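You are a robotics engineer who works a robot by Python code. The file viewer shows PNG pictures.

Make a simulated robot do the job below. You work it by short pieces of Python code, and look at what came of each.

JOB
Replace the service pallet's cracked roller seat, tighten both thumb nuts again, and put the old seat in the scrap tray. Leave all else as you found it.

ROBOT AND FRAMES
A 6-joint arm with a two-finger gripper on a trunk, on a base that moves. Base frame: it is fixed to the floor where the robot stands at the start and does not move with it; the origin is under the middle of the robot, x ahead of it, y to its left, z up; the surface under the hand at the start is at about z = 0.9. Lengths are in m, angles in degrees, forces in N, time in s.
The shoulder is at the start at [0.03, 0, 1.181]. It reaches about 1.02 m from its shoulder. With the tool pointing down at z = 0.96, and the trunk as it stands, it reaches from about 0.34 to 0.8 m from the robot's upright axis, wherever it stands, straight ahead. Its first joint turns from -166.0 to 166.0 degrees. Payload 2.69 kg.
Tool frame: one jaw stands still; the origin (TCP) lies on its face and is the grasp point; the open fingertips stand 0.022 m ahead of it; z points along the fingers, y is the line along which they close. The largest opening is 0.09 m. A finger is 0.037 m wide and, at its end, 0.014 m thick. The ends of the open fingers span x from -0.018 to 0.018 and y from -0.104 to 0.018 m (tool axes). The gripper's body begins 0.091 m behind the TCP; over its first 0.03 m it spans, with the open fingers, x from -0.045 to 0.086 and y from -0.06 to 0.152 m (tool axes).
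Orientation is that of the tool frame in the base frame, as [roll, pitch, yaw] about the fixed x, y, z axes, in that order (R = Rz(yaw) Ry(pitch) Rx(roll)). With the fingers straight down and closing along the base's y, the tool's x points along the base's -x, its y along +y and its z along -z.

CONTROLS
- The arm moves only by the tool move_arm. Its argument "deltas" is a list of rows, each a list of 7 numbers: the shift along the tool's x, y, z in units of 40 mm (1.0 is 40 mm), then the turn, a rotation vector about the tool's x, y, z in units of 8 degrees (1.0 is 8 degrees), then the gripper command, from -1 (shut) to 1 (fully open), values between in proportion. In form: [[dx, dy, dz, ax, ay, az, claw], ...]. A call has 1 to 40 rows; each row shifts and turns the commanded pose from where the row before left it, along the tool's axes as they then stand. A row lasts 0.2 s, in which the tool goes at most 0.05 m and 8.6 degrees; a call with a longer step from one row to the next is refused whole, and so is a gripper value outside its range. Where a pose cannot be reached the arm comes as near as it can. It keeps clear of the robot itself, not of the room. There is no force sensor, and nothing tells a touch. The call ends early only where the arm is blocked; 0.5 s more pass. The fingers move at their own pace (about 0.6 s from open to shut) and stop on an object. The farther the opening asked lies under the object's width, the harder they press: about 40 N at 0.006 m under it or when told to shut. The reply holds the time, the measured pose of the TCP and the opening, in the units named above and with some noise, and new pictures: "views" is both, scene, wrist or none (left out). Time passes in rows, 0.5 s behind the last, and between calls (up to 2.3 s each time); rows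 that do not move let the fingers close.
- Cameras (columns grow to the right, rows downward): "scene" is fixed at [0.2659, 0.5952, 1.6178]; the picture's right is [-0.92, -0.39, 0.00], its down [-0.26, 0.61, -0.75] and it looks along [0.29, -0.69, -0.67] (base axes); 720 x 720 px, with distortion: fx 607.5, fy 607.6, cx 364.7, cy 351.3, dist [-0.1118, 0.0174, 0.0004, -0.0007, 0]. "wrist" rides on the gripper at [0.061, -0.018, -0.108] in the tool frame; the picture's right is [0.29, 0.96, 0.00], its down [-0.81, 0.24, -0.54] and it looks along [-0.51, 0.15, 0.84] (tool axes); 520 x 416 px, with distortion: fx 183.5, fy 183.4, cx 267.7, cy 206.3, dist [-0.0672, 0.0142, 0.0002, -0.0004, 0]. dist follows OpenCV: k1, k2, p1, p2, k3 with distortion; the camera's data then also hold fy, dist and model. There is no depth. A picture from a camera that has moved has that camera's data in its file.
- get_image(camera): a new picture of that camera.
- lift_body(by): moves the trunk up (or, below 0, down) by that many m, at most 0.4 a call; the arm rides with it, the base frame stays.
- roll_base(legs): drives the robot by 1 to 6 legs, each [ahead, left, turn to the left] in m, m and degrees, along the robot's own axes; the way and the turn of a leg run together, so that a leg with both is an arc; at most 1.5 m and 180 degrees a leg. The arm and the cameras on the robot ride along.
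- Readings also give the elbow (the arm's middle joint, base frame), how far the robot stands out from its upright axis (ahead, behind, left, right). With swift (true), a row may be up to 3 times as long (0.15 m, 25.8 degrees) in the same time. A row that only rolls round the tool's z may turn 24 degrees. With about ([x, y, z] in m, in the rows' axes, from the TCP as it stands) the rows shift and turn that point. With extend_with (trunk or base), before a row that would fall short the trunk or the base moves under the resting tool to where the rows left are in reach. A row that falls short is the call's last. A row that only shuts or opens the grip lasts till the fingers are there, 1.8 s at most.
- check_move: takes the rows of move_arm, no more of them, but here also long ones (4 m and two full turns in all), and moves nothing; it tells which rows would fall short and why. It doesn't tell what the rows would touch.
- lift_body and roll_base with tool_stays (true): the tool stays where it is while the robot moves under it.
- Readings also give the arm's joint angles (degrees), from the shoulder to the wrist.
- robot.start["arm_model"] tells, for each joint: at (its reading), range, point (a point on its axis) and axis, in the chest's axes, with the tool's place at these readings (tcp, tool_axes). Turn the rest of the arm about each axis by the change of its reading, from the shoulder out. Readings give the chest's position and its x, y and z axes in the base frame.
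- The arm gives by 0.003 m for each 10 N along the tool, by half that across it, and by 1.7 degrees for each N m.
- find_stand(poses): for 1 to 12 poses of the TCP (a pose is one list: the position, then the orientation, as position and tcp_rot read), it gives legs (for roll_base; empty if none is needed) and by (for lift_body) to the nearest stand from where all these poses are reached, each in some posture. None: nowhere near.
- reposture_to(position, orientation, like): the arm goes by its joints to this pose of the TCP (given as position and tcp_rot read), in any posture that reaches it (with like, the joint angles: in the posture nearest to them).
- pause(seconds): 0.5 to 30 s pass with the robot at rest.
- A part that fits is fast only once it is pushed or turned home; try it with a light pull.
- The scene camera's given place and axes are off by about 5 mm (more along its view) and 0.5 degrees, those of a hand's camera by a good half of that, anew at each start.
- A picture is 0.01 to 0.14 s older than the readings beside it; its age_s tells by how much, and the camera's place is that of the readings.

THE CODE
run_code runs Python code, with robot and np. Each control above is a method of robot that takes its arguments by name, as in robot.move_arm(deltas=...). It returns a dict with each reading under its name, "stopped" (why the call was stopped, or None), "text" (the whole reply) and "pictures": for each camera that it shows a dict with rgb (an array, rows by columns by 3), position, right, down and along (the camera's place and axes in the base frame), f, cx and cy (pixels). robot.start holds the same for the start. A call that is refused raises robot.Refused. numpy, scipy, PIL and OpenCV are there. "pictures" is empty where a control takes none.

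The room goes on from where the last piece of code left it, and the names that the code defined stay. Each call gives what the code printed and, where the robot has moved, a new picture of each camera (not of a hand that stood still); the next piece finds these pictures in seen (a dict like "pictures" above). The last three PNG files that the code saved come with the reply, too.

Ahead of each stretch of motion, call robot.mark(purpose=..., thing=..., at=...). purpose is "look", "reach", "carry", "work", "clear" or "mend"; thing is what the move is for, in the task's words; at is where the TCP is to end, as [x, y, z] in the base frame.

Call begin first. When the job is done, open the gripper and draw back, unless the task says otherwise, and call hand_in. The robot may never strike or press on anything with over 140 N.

Request:
begin()

```text
The code runs in /workdir/runs/start0.
time_s: 0.0
position: [0.5266, -0.3113, 1.1229]
tcp_rot: [179.9, -0.1, -180.0]
finger_gap: 0.09
joint angles: [32.1, 30.1, 0.0, 89.3, 0.0, 60.5, -32.1]
elbow: [0.2315, -0.1241, 1.5124]
trunk travel left (down, up): [-0.25, 0.29]
robot x, y, heading: [-0.0002, -0.0018, 0.1]
stands out: [0.587, 0.27, 0.27, 0.419]
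chest position: [0.0024, -0.0016, 1.1805]
chest axes: [[1.0, 0.0, -0.0028], [0.0, 1.0, 0.0016], [0.0028, -0.0016, 1.0]]
at 0 s; pictures: scene, wrist
```

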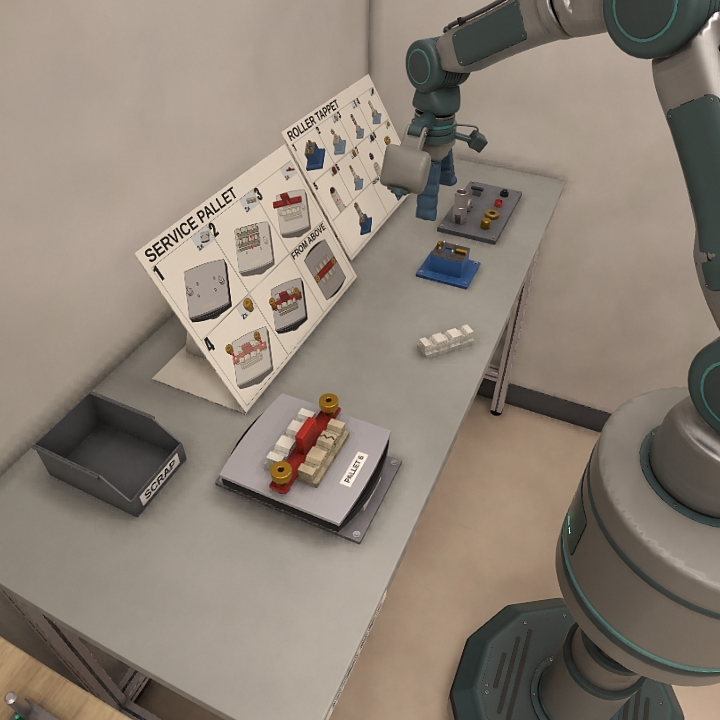

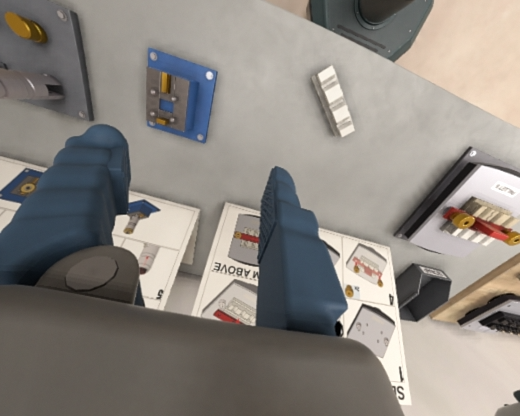

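```python
from PIL import Image
import cv2, json
print(robot.start.keys())
print({k:v for k,v in robot.start.items() if k not in ('pictures','text')})
S=robot.start['pictures']['scene']
print({k:v for k,v in S.items() if k!='rgb'})
print({k:v for k,v in robot.start['pictures']['wrist'].items() if k!='rgb'})
def crop(img,box,s,name):
    im=Image.fromarray(img).crop(box); im=im.resize((int(im.width*s),int(im.height*s)),Image.BICUBIC); im.save(name)
crop(S['rgb'],(130,140,370,420),4,'a.png')
crop(S['rgb'],(205,375,415,555),5,'b.png')
crop(S['rgb'],(400,300,500,380),8,'c.png')
```

```text
dict_keys(['stopped', 'text', 'time_s', 'position', 'tcp_rot', 'finger_gap', 'joint angles', 'elbow', 'trunk travel left (down, up)', 'robot x, y, heading', 'stands out', 'chest position', 'chest axes', 'pictures', 'arm_model'])
{'stopped': None, 'time_s': 0.0, 'position': [0.5266, -0.3113, 1.1229], 'tcp_rot': [179.9, -0.1, -180.0], 'finger_gap': 0.09, 'joint angles': [32.1, 30.1, 0.0, 89.3, 0.0, 60.5, -32.1], 'elbow': [0.2315, -0.1241, 1.5124], 'trunk travel left (down, up)': [-0.25, 0.29], 'robot x, y, heading': [-0.0002, -0.0018, 0.1], 'stands out': [0.587, 0.27, 0.27, 0.419], 'chest position': [0.0024, -0.0016, 1.1805], 'chest axes': [[1.0, 0.0, -0.0028], [0.0, 1.0, 0.0016], [0.0028, -0.0016, 1.0]], 'arm_model': {'at': [32.11, 30.07, 0.0, 89.32, 0.03, 60.5, -32.12], 'range': [[-164.0, 164.0], [-84.0, 118.0], [0.0, 0.0], [2.0, 147.0], [-164.0, 164.0], [-115.0, 115.0], [-172.0, 172.0]], 'point': [[0.0271, 0.0016, -0.1724], [0.0266, 0.0018, 0.0007], [0.078, -0.0304, 0.1062], [0.2268, -0.1239, 0.3327], [0.3318, -0.1897, 0.3088], [0.52, -0.3078, 0.1845], [0.5203, -0.308, 0.1145]], 'axis': [[0.0028, -0.0016, -1.0], [0.5315, 0.847, 0.0002], [0.0, 0.0, 0.0], [0.5315, 0.847, 0.0002], [0.7394,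 -0.4639, -0.488], [0.5317, 0.8469, 0.0006], [0.0046, -0.0022, -1.0]], 'slides': [False, False, False, False, False, False, False], 'tcp': [0.5211, -0.3083, -0.0535], 'tool_axes': [[-1.0, 0.0, -0.0046], [0.0, 1.0, -0.0022], [0.0046, -0.0022, -1.0]]}}
{'position': array([0.2659, 0.5952, 1.6178]), 'right': array([-0.9198, -0.3924,  0.    ]), 'down': array([-0.2616,  0.6131, -0.7454]), 'along': array([ 0.2925, -0.6856, -0.6666]), 'f': 607.5, 'cx': 364.7, 'cy': 351.3, 'fy': 607.6, 'dist': array([-0.1118,  0.0174,  0.0004, -0.0007,  0.    ]), 'model': 'radial', 'age_s': 0.04}
{'position': array([ 0.4671, -0.331 ,  1.2303]), 'right': array([-0.2885,  0.9575,  0.001 ]), 'down': array([0.8097, 0.2433, 0.5341]), 'along': array([ 0.5113,  0.1549, -0.8454]), 'f': 183.5, 'cx': 267.7, 'cy': 206.3, 'fy': 183.4, 'dist': array([-0.0672,  0.0142,  0.0002, -0.0004,  0.    ]), 'model': 'radial', 'age_s': 0.053}
at 0 s; pictures: a.png, b.png, c.png
```

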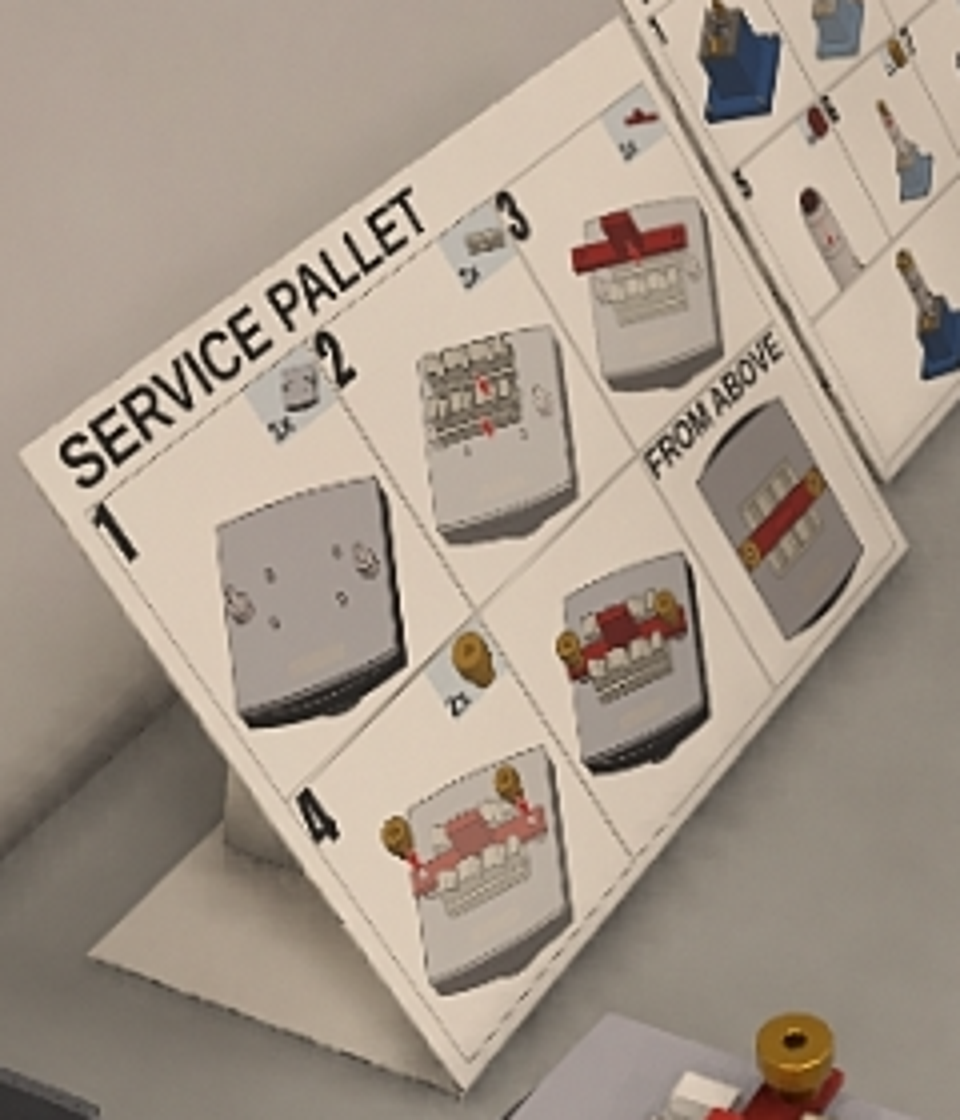

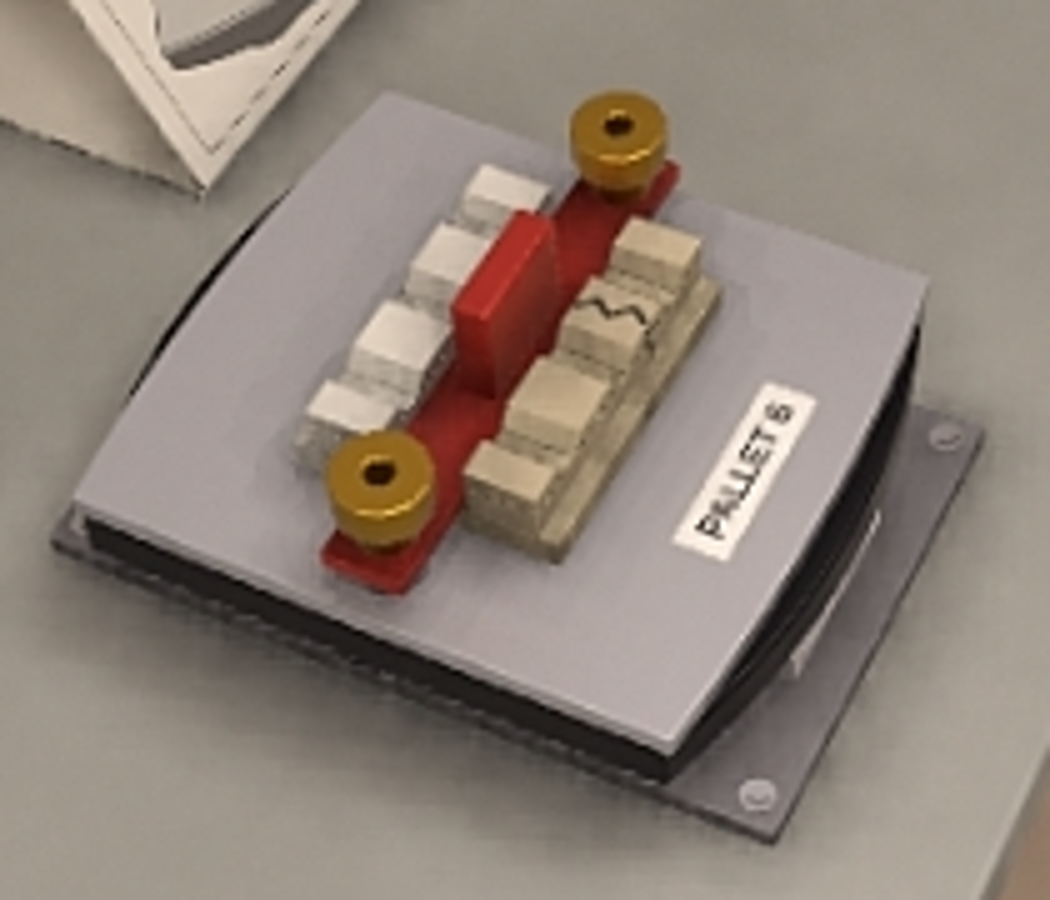

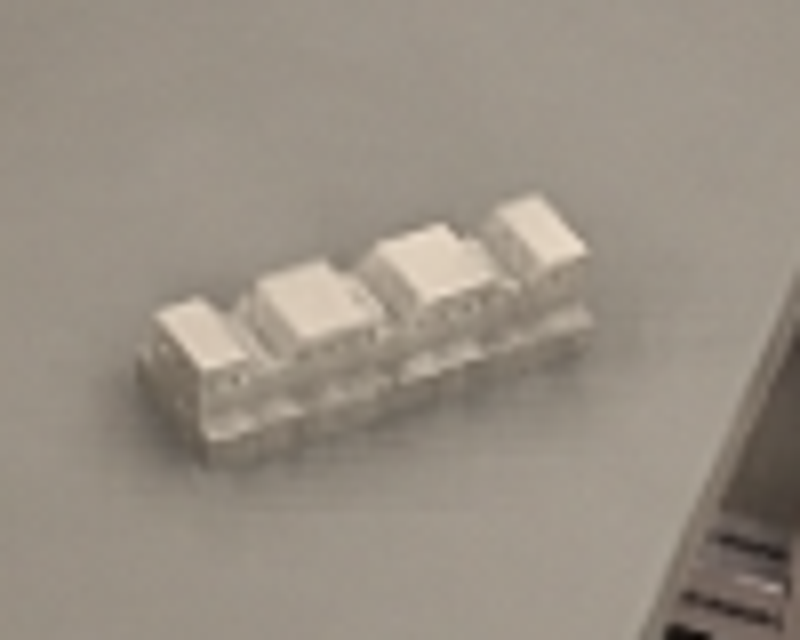

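```python
from scipy.spatial.transform import Rotation as Rot
from scipy.optimize import least_squares
def grab(cam,n=1):
    acc=None
    for i in range(n):
        r=robot.get_image(camera=cam); p=r['pictures'][cam]
        acc=p['rgb'].astype(np.float32) if acc is None else acc+p['rgb']
    p=dict(p); p['rgb']=np.clip(acc/n+0.5,0,255).astype(np.uint8); p['f32']=acc/n
    return p
def Kd(c): return np.array([[c['f'],0,c['cx']],[0,c.get('fy',c['f']),c['cy']],[0,0,1.]]),np.array(c['dist'],float)
def Rc(c):
    M=np.stack([c['right'],c['down'],c['along']],1); u,s,v=np.linalg.svd(M); return u@v
def ray(c,uv):
    K,d=Kd(c)
    x=cv2.undistortPointsIter(np.array(uv,float).reshape(-1,1,2),K,d,None,None,(3,100,1e-10)).reshape(-1,2)
    v=np.c_[x,np.ones(len(x))]@Rc(c).T
    return v/np.linalg.norm(v,axis=1,keepdims=True)
def onz(c,uv,z):
    v=ray(c,uv); t=(z-c['position'][2])/v[:,2]; return np.squeeze(c['position']+v*t[:,None])
def proj(c,P):
    K,d=Kd(c); P=np.array(P,float).reshape(-1,3); X=(P-c['position'])@Rc(c)
    x=X[:,0]/X[:,2]; y=X[:,1]/X[:,2]; r2=x*x+y*y
    f=1+d[0]*r2+d[1]*r2*r2
    xd=x*f+2*d[2]*x*y+d[3]*(r2+2*x*x); yd=y*f+d[2]*(r2+2*y*y)+2*d[3]*x*y
    return np.c_[K[0,0]*xd+K[0,2],K[1,1]*yd+K[1,2]]
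def tri(obs):
    A=np.zeros((3,3));b=np.zeros(3)
    for c,uv in obs:
        v=ray(c,uv)[0]; M=np.eye(3)-np.outer(v,v); A+=M;b+=M@c['position']
    P=np.linalg.solve(A,b)
    return P,[np.round(proj(c,P)[0]-np.array(uv),2) for c,uv in obs]
from PIL import ImageDraw
def zoom(img,box,s,name,grid=10,pts=None,lines=None):
    x0,y0,x1,y1=box
    im=Image.fromarray(img).crop(box).resize((int((x1-x0)*s),int((y1-y0)*s)),Image.BICUBIC)
    d=ImageDraw.Draw(im)
    f=lambda p:((p[0]-x0+0.5)*s,(p[1]-y0+0.5)*s)
    if grid:
        for x in range(-(-x0//grid)*grid,x1,grid):
            X=f((x,0))[0]; d.line([(X,0),(X,8)],fill=(0,0,255)); d.text((X+2,8),str(x),fill=(0,0,255))
        for y in range(-(-y0//grid)*grid,y1,grid):
            Y=f((0,y))[1]; d.line([(0,Y),(8,Y)],fill=(0,0,255)); d.text((10,Y-5),str(y),fill=(0,0,255))
    if pts is not None:
        for p in pts:
            X,Y=f(p); d.line([(X-5,Y),(X+5,Y)],fill=(0,255,0)); d.line([(X,Y-5),(X,Y+5)],fill=(0,255,0))
    if lines is not None:
        for L in lines: d.line([f(p) for p in L],fill=(0,255,255))
    im.save(name)
S0=grab('scene',12); W0=grab('wrist',12)
zoom(S0['rgb'],(255,385,365,505),9,'a.png')
zoom(W0['rgb'],(385,135,520,275),7,'b.png')
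zoom(W0['rgb'],(295,55,375,145),10,'c.png')
print(robot.get_image(camera='scene')['text'])
```

```text
taken
at 0 s; pictures: a.png, b.png, c.png
```

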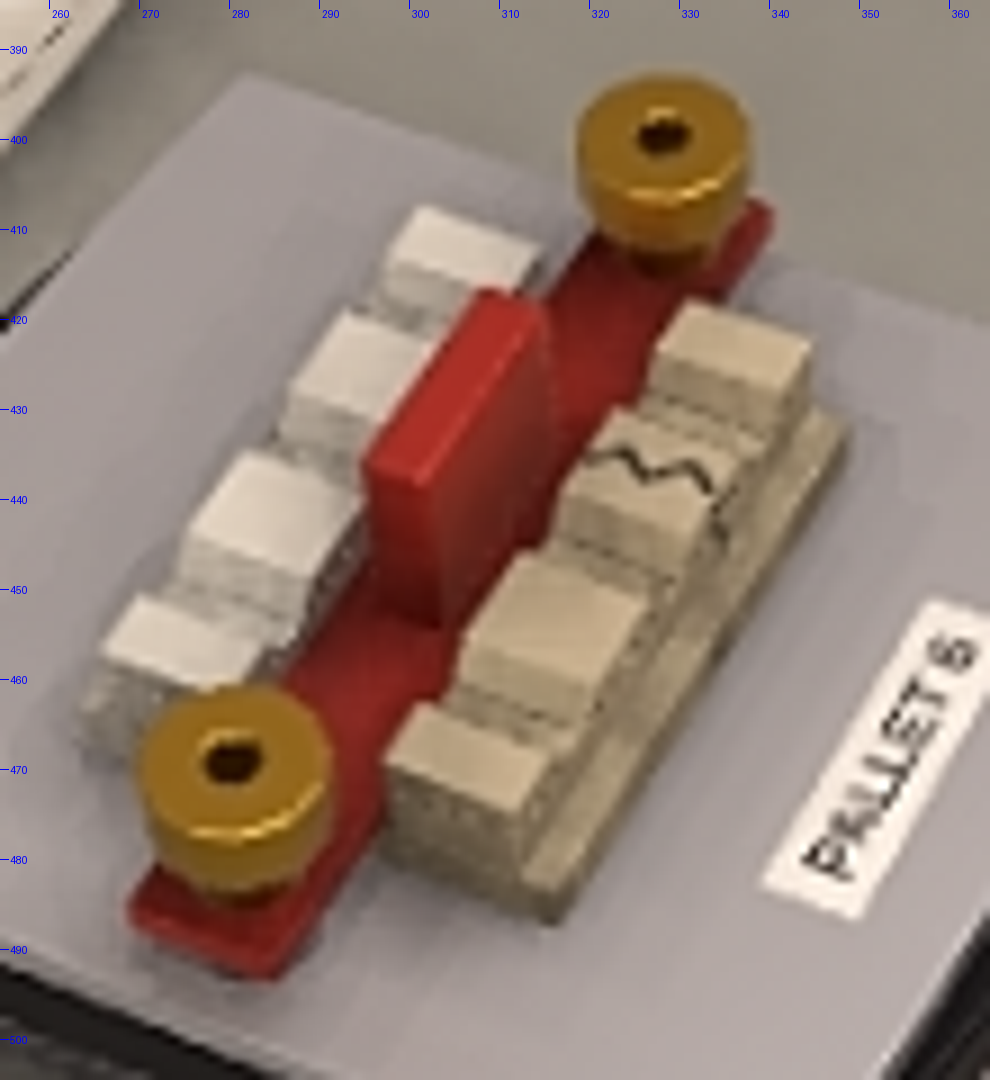

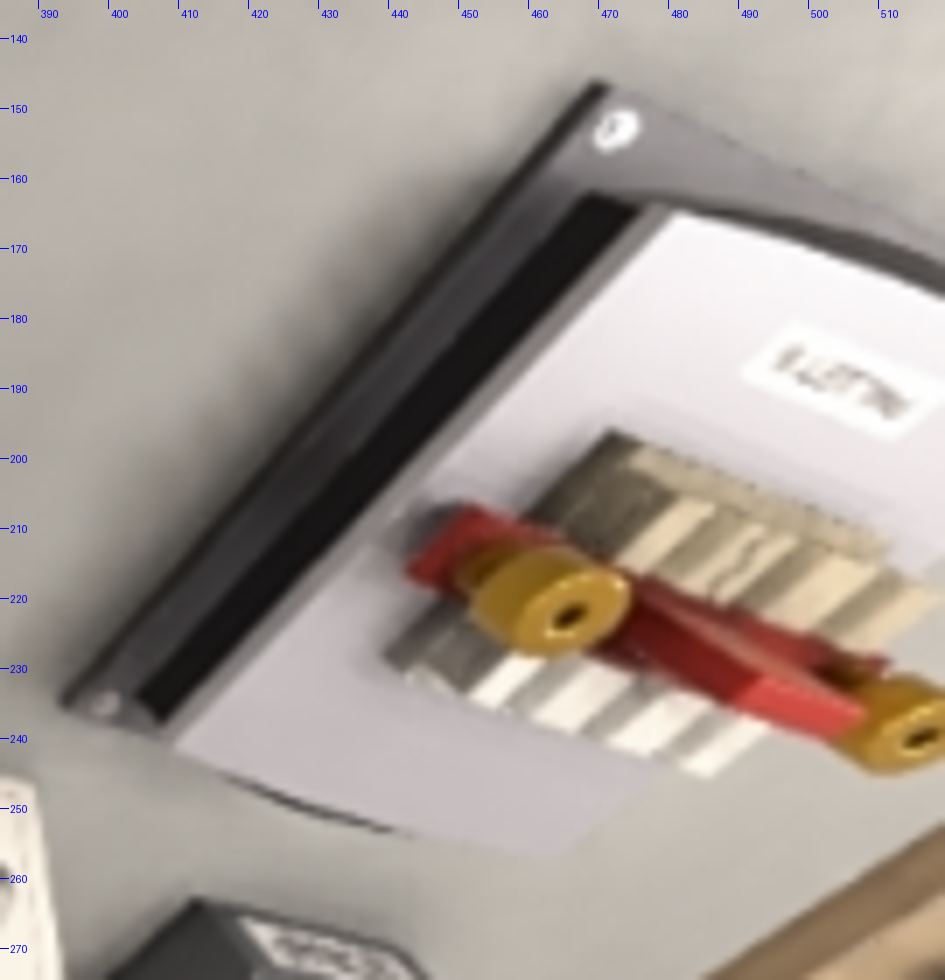

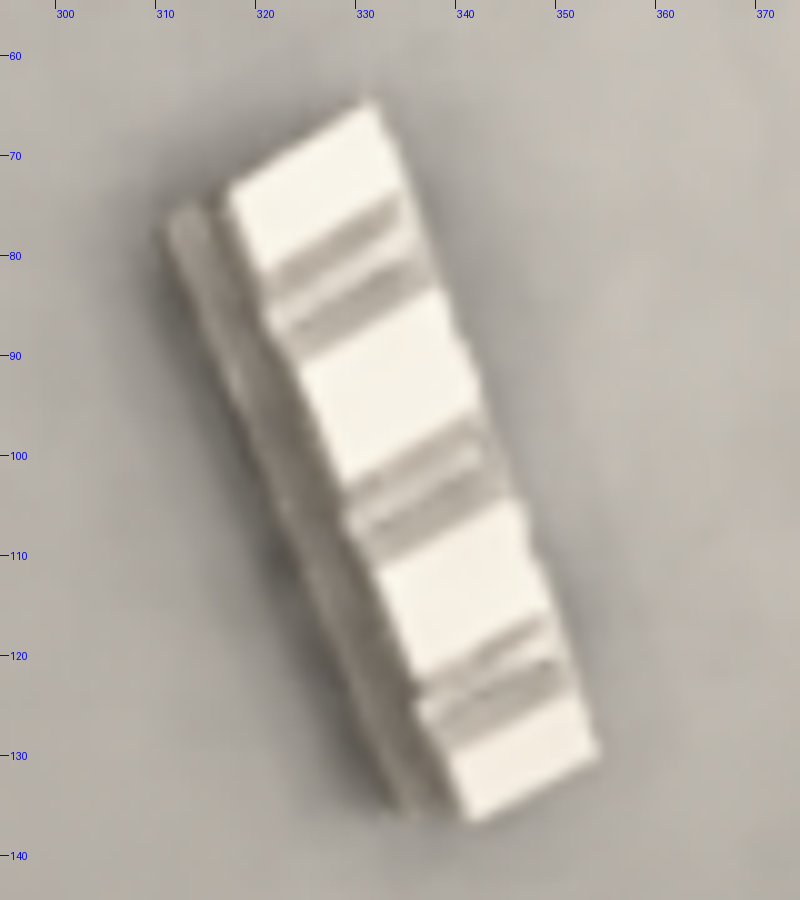

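```python
np.set_printoptions(precision=4,suppress=True,linewidth=150)
def z2(box,s,x,y): return (box[0]+x/s-0.5,box[1]+y/s-0.5)
bs=(255,385);bw=(385,135)
pairs={'nutA':(z2(bs,9,663,135),z2(bw,7,570,616)),'nutB':(z2(bs,9,232,762),z2(bw,7,922,738)),
'screw':(z2((205,375),5,945,437),z2(bw,7,617,130)),
'plate c':(z2((205,375),5,928,275),z2(bw,7,678,212)),
'plate c2':(z2((205,375),5,388,92),z2(bw,7,176,745)),
'plate c3':(z2((205,375),5,72,500),z2(bw,7,548,856)),
'oldseat top':(z2(bs,9,812,343),z2(bw,7,685,497)),
'oldseat top2':(z2(bs,9,690,300),z2(bw,7,613,556)),
'oldseat foot':(z2(bs,9,850,425),z2(bw,7,640,440)),
'tab':(z2(bs,9,545,303),z2(bw,7,772,675)),
'tab2':(z2(bs,9,425,480),z2(bw,7,868,710)),
'new1':(z2((400,300),8,590,252),z2((295,55),10,228,190)),
'new2':(z2((400,300),8,538,193),z2((295,55),10,372,98)),
'new1b':(z2((400,300),8,538,193),z2((295,55),10,228,190)),
'new2b':(z2((400,300),8,590,252),z2((295,55),10,372,98)),
'new3':(z2((400,300),8,205,370),z2((295,55),10,600,755)),
'new4':(z2((400,300),8,155,315),z2((295,55),10,472,825)),
}
for k,(a,b) in pairs.items(): print(k,*tri([(S0,a),(W0,b)]))
zoom(S0['rgb'],(410,315,485,365),13,'c.png')
# rectify guide board
src=np.float32([[136,253],[284,144],[357,276],[246,412]])
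K,d=Kd(S0); und=cv2.undistort(S0['rgb'],K,d)
srcu=cv2.undistortPoints(src.reshape(-1,1,2),K,d,P=K).reshape(-1,2)
H=cv2.getPerspectiveTransform(srcu,np.float32([[0,0],[1300,0],[1300,1000],[0,1000]]))
Image.fromarray(cv2.warpPerspective(und,H,(1300,1000),flags=cv2.INTER_CUBIC)).save('a.png')
zoom(W0['rgb'][::-1,::-1].copy(),(100,0,340,225),4.5,'b.png',grid=0)
```

```text
nutA [0.5472 0.0634 0.9877] [array([1.48, 0.83]), array([-0.51,  1.28])]
nutB [0.5503 0.1996 0.9887] [array([1.41, 0.83]), array([-0.46,  1.  ])]
screw [0.4414 0.0679 0.9034] [array([2.12, 0.56]), array([-0.95,  1.71])]
plate c [0.4561 0.0474 0.9472] [array([2.25, 0.67]), array([-1.11,  1.96])]
plate c2 [0.6375 0.0442 0.9466] [array([1.08, 0.81]), array([-0.27,  0.92])]
plate c3 [0.6427 0.2148 0.9465] [array([0.85, 0.63]), array([-0.17,  0.57])]
oldseat top [0.5128 0.0827 0.9738] [array([1.48, 0.69]), array([-0.59,  1.22])]
oldseat top2 [0.5336 0.0817 0.9731] [array([1.94, 1.  ]), array([-0.69,  1.59])]
oldseat foot [0.5064 0.0821 0.9563] [array([1.78, 0.77]), array([-0.7 ,  1.43])]
tab [0.5424 0.1129 1.0005] [array([1.71, 0.98]), array([-0.62,  1.41])]
tab2 [0.5436 0.1505 1.0001] [array([1.53, 0.88]), array([-0.54,  1.19])]
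new1 [ 0.4188 -0.2683  0.904 ] [array([-0.76, -0.02]), array([ 0.17, -1.1 ])]
new2 [ 0.4185 -0.2563  0.9308] [array([ 5.84, -0.1 ]), array([-1.52,  9.17])]
new1b [ 0.4268 -0.2695  0.9178] [array([2.6 , 0.06]), array([-0.57,  3.87])]
new2b [ 0.4103 -0.2546  0.9174] [array([ 2.61, -0.03]), array([-0.7 ,  3.98])]
new3 [ 0.4779 -0.1799  0.9178] [array([2.01, 0.47]), array([-0.64,  2.3 ])]
new4 [ 0.4945 -0.1943  0.9165] [array([1.95, 0.53]), array([-0.57,  2.22])]
at 0 s; pictures: c.png, a.png, b.png
```

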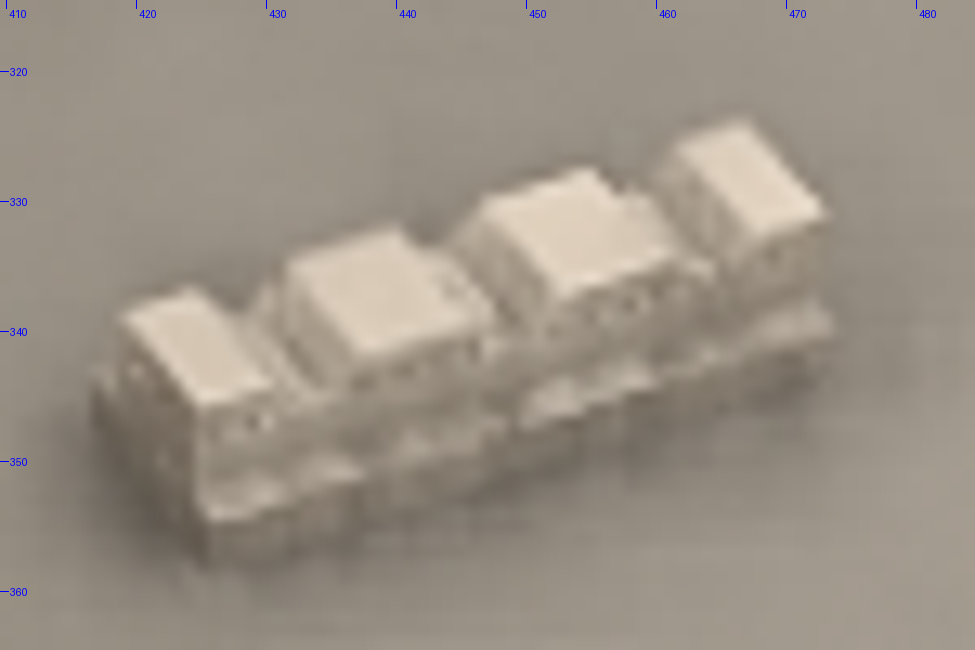

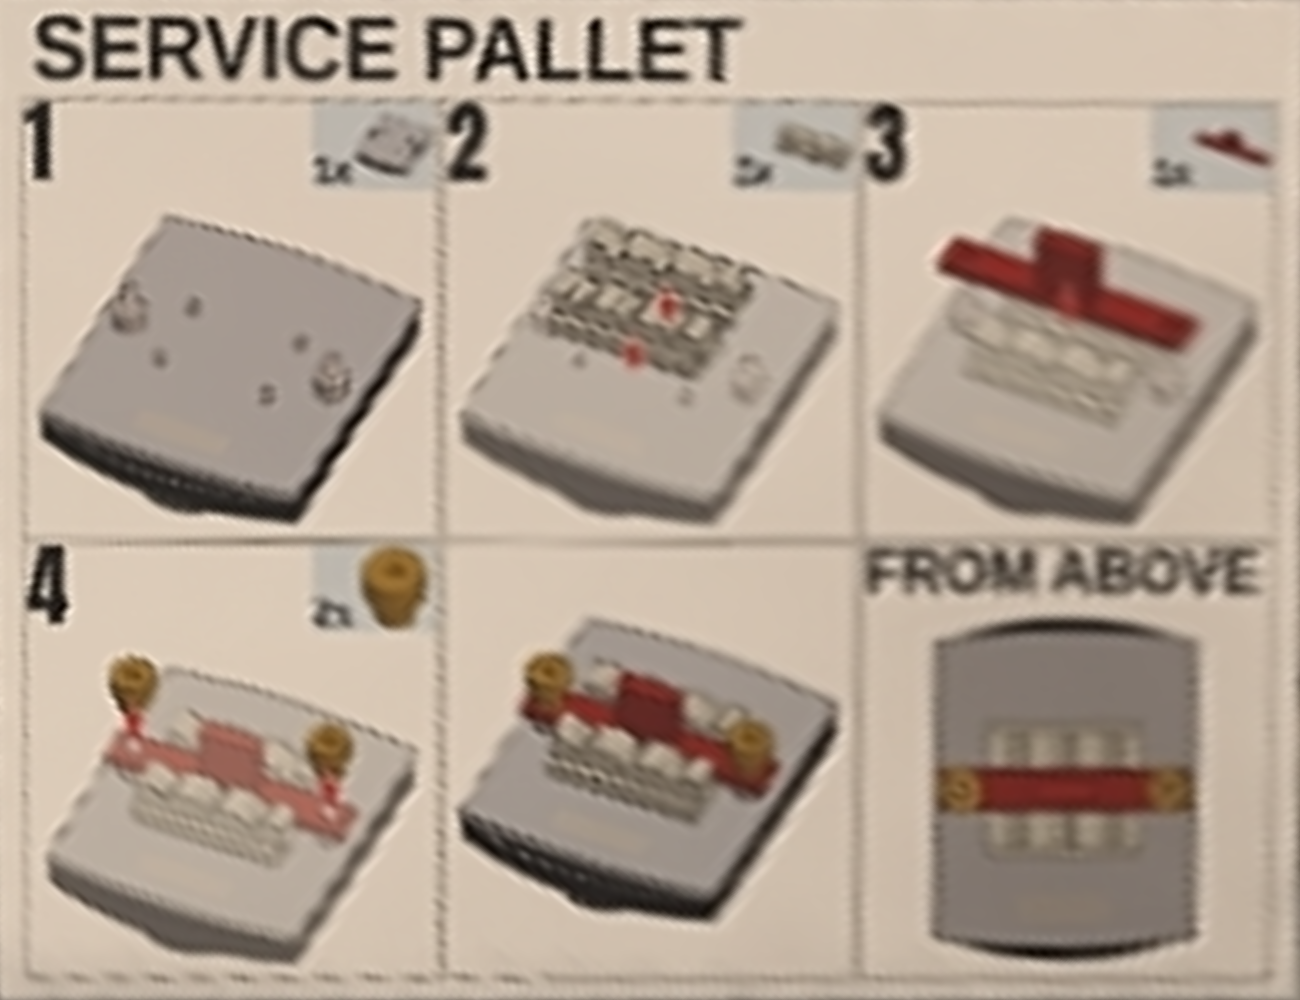

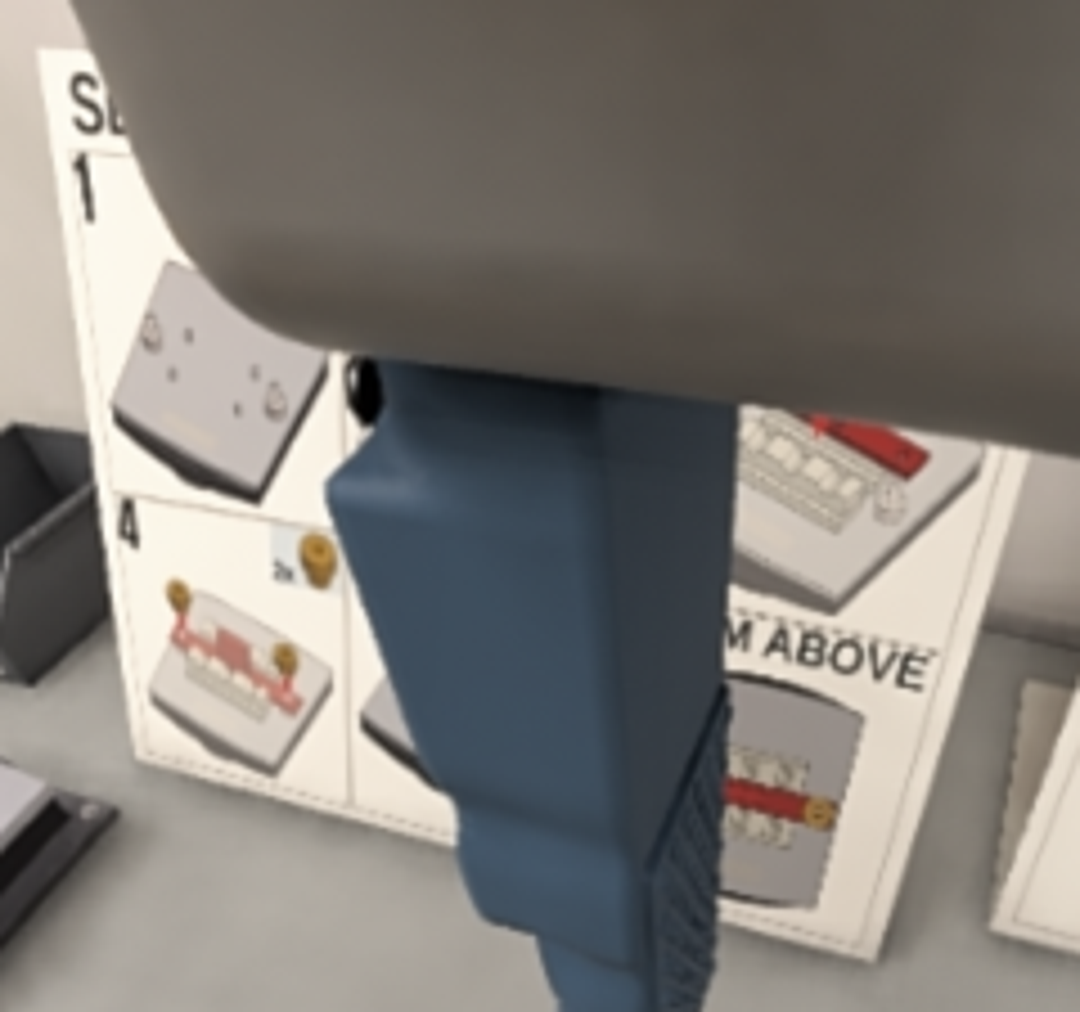

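```python
zoom(S0['rgb'],(365,85,505,235),7,'a.png')
zoom(W0['rgb'],(0,100,400,416),3,'b.png',grid=20)
zoom(S0['rgb'],(20,330,260,530),4.5,'c.png',grid=20)
print(tri([(S0,(246,412)),(W0,(394,306))]))
print(tri([(S0,(357,276)),(W0,(225,203))]))
print(tri([(S0,(246,412)),(W0,(388,247))]))
print(tri([(S0,(136,253)),(W0,(410,404))]))
```

```text
(array([0.7244, 0.0769, 0.9754]), [array([-24.98, -33.61]), array([  8.86, -26.39])])
(array([ 0.6903, -0.3599,  0.893 ]), [array([0.22, 0.2 ]), array([-0.09,  0.27])])
(array([0.6987, 0.0645, 0.898 ]), [array([0.4 , 0.33]), array([-0.09,  0.31])])
(array([0.8464, 0.0588, 1.1606]), [array([-0.28, -0.74]), array([-0.03, -0.8 ])])
at 0 s; pictures: a.png, b.png, c.png
```

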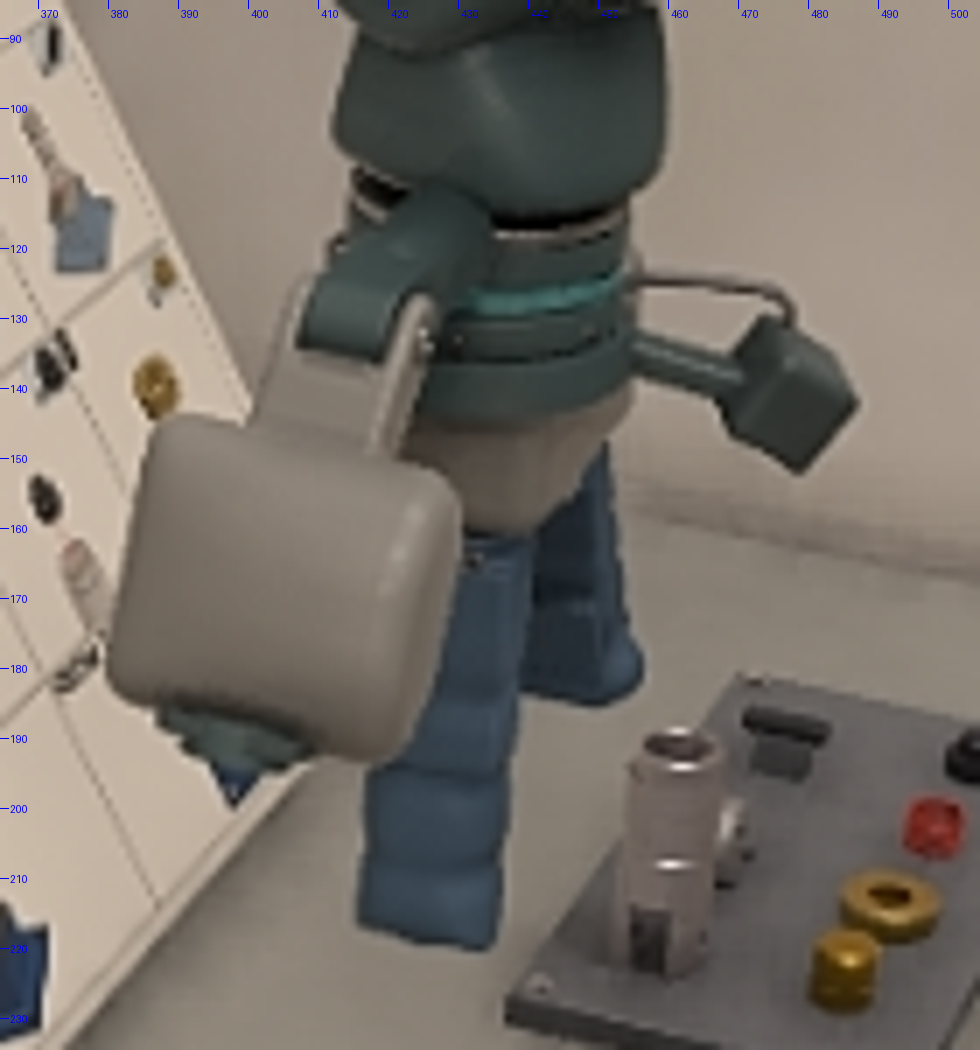

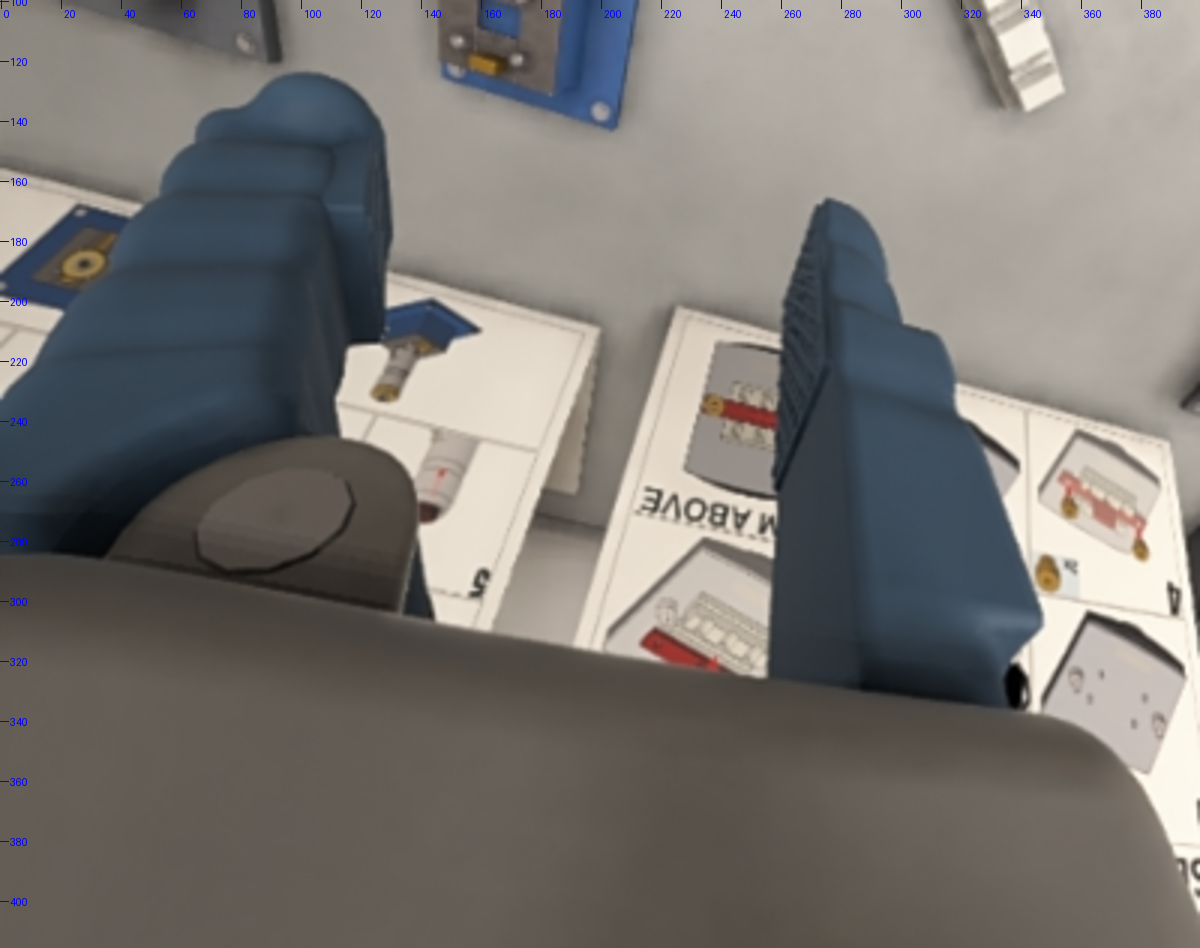

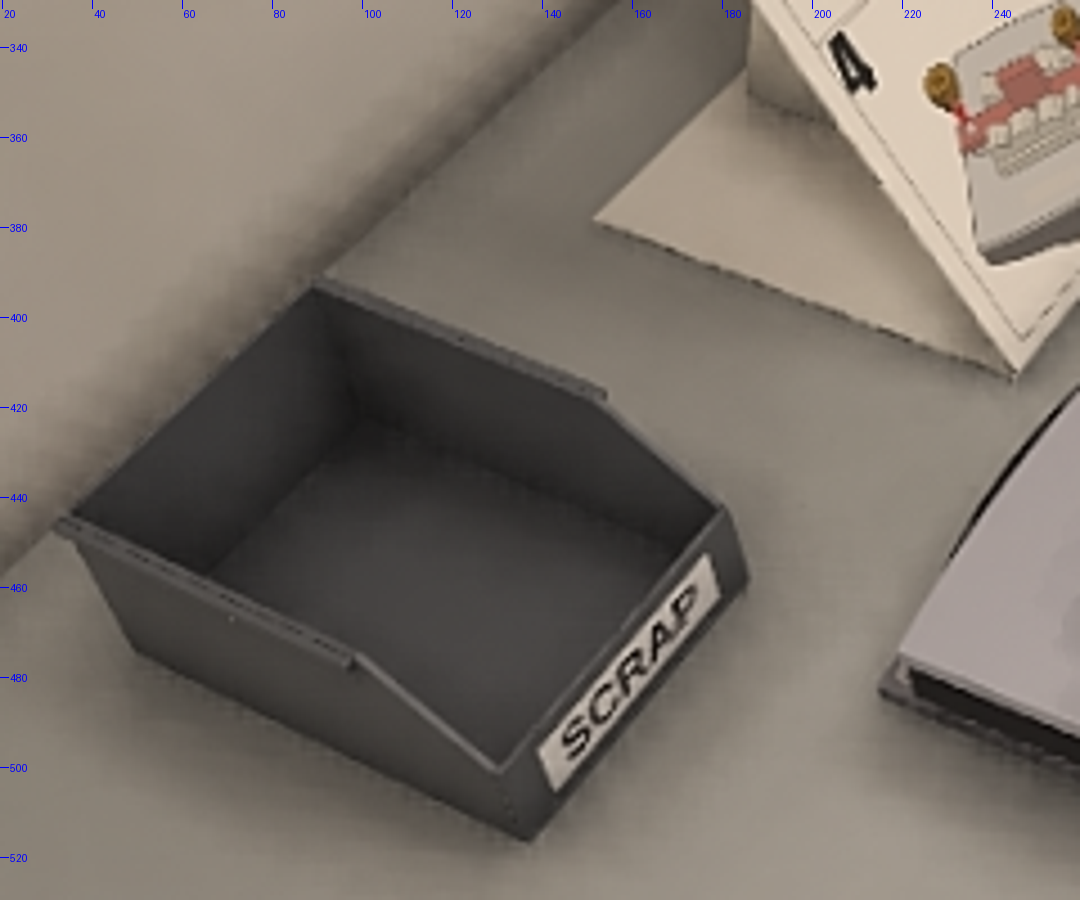

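```python
for i in range(5):
    r=robot.get_image(camera='wrist'); p=r['pictures']['wrist']; print(list(r.keys()),p['position'],p['right'],p['along'],p['age_s'])
def Rof(rpy): return Rot.from_euler('xyz',rpy,degrees=True).as_matrix()
p0=np.array(robot.start['position']); R0=Rof(robot.start['tcp_rot'])
for nm,a,b in [('fixed tip',(425,217),(275,167)),('moving tip',(447,181),(112,128))]:
    P,e=tri([(S0,a),(W0,b)]); print(nm,R0.T@(P-p0),e)
pts=[p0+R0@np.array(v) for v in [(0,0,0),(0.018,0,0.022),(-0.018,0,0.022),(0.018,0,0),(-0.018,0,0),(0.018,-0.09,0.022),(-0.018,-0.09,0.022),(0.018,-0.09,0),(-0.018,-0.09,0)]]
zoom(W0['rgb'],(40,100,360,300),3.5,'b.png',grid=20,pts=proj(W0,pts))
zoom(S0['rgb'],(365,135,485,235),8,'a.png',pts=proj(S0,pts))
import inspect
print([m for m in dir(robot) if not m.startswith('_')])
```

```text
['stopped', 'text', 'taken', 'pictures'] [ 0.4671 -0.331   1.2303] [-0.2885  0.9575  0.001 ] [ 0.5113  0.1549 -0.8454] 0.053
['stopped', 'text', 'taken', 'pictures'] [ 0.4671 -0.331   1.2303] [-0.2885  0.9575  0.001 ] [ 0.5113  0.1549 -0.8454] 0.053
['stopped', 'text', 'taken', 'pictures'] [ 0.4671 -0.331   1.2303] [-0.2885  0.9575  0.001 ] [ 0.5113  0.1549 -0.8454] 0.053
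['stopped', 'text', 'taken', 'pictures'] [ 0.4671 -0.331   1.2303] [-0.2885  0.9575  0.001 ] [ 0.5113  0.1549 -0.8454] 0.053
['stopped', 'text', 'taken', 'pictures'] [ 0.4671 -0.331   1.2303] [-0.2885  0.9575  0.001 ] [ 0.5113  0.1549 -0.8454] 0.053
fixed tip [-0.0001  0.0025  0.0337] [array([5.77, 2.83]), array([-2.57, 13.34])]
moving tip [ 0.0028 -0.112   0.0148] [array([5.28, 2.12]), array([ 0.81, 16.41])]
['Refused', 'start']
at 0 s; pictures: b.png, a.png
```

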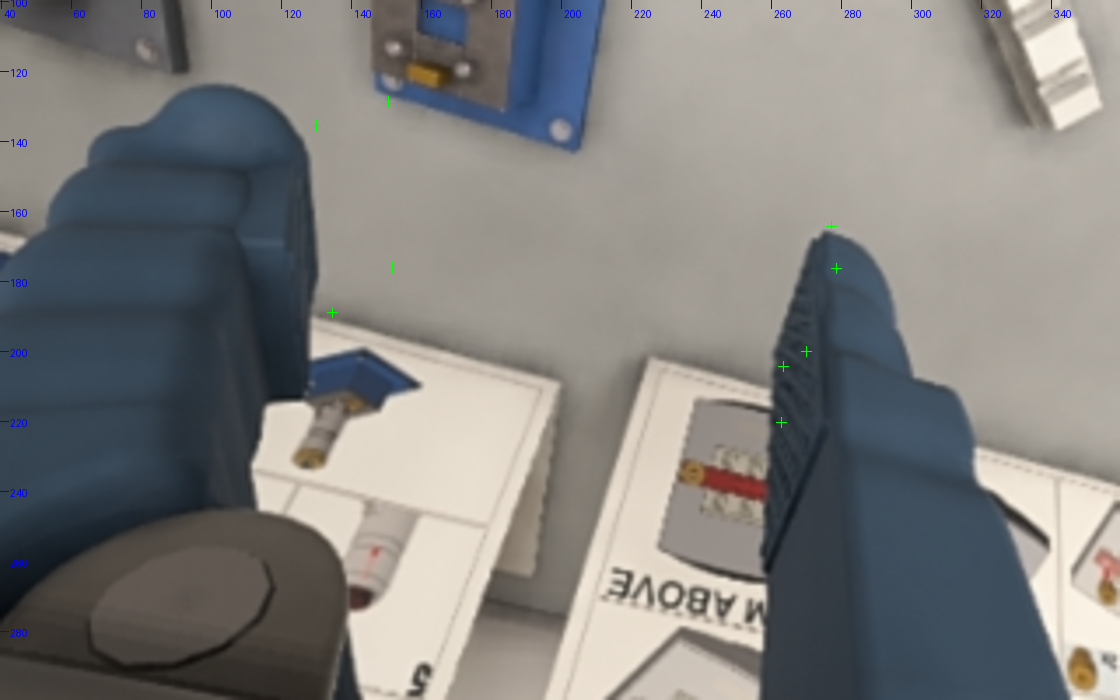

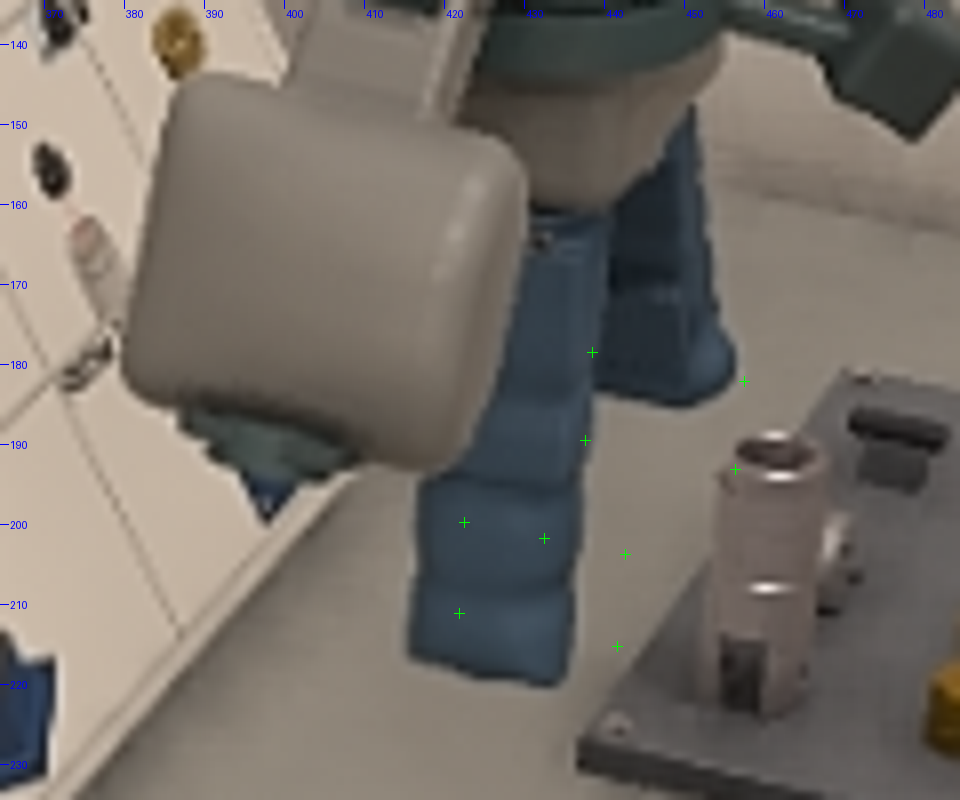

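```python
def Ry(yaw): return Rof([180,0,yaw])
class C: pass
cmd=C(); cmd.p=np.array([0.5266,-0.3113,1.1229]); cmd.yaw=180.0; cmd.gap=0.09; cmd.R=Ry(180)
LOG=[]
def claw(g): return float(np.clip(2*g/0.09-1,-1,1))
def rows_of(poses,p=None,R=None):
    p=cmd.p.copy() if p is None else p; R=cmd.R.copy() if R is None else R; rows=[]
    for (q,Q,g) in poses:
        rows.append([*(R.T@(q-p)/0.04),*(np.degrees(Rot.from_matrix(R.T@Q).as_rotvec())/8),claw(g)]); p,R=q,Q
    return [[float(x) for x in r] for r in rows]
def report(r,tag=''):
    p=np.array(r['position']); R=Rof(r['tcp_rot'])
    e=np.degrees(Rot.from_matrix(R@cmd.R.T).as_rotvec())
    print(tag,'t',r['time_s'],'pos',p,'rot',r['tcp_rot'],'gap',r['finger_gap'],'| err mm',np.round((p-cmd.p)*1000,1),'deg',np.round(e,2),'j',r['joint angles'],'stopped',r['stopped'])
    LOG.append(dict(tag=tag,r={k:v for k,v in r.items() if k!='pictures'},p=cmd.p.copy(),R=cmd.R.copy(),yaw=cmd.yaw))
def send(poses,yaw,views='none',tag='',**kw):
    rows=rows_of(poses)
    r=robot.move_arm(deltas=rows,**({'views':views} if views!='none' else {}),**kw)
    cmd.p,cmd.R,cmd.gap=poses[-1][0].copy(),poses[-1][1].copy(),poses[-1][2]; cmd.yaw=yaw
    report(r,tag)
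    if r['stopped']: print(r['text'])
    return r
def seg(p0,y0,g0,p1,y1,g1,vmax=0.04,wmax=8.2,n=None,ease=True):
    p0=np.array(p0,float);p1=np.array(p1,float)
    m=max(np.linalg.norm(p1-p0)/vmax,abs(y1-y0)/wmax,1e-6)
    if n is None: n=int(np.ceil(m))+(1 if ease and m>2 else 0)
    w=np.ones(n)
    if ease and n>3: w[0]=w[-1]=0.5
    s=np.cumsum(w)/w.sum()
    return [(p0+(p1-p0)*t,Ry(y0+(y1-y0)*t),g0+(g1-g0)*t) for t in s]
def path(wps):
    p,y,g=cmd.p,cmd.yaw,cmd.gap; out=[]
    for w in wps:
        kw=w[3] if len(w)>3 else {}
        g1=g if w[2] is None else w[2]; y1=y if w[1] is None else w[1]
        out+=seg(p,y,g,w[0],y1,g1,**kw); p,y,g=np.array(w[0],float),y1,g1
    return out,y
def go(wps,tag='',check=False,**kw):
    ps,y=path(wps)
    if check:
        print(len(ps),robot.check_move(deltas=rows_of(ps))['text']); return
    return send(ps,y,tag=tag,**kw)
go([((0.535,0.03,1.085),125,0.06),((0.552,0.05,1.035),20,0.04)],check=True)
robot.mark(purpose='reach',thing='first thumb nut',at=[0.552,0.05,0.999])
r=go([((0.535,0.03,1.085),125,0.06)],'in1')
W1=grab('wrist',6); S1=grab('scene',6); W1['r']=r
print(cmd.R.T@(W1['position']-np.array(r['position'])), cmd.R.T@(W1['position']-cmd.p))
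zoom(W1['rgb'],(0,0,520,416),2.4,'a.png',grid=20)
```

```text
24 every row is in reach
in1 t 3.8 pos [0.5356 0.031  1.086 ] rot [-179.9, -0.2, 125.0] gap 0.0595 | err mm [0.6 1.  1. ] deg [0.11 0.2  0.  ] j [-3.4, 22.8, 0.0, 107.9, 0.2, 49.4, 58.2] stopped None
[ 0.0595 -0.0187 -0.108 ] [ 0.0599 -0.0176 -0.109 ]
at 4 s; pictures: scene, wrist, a.png
```

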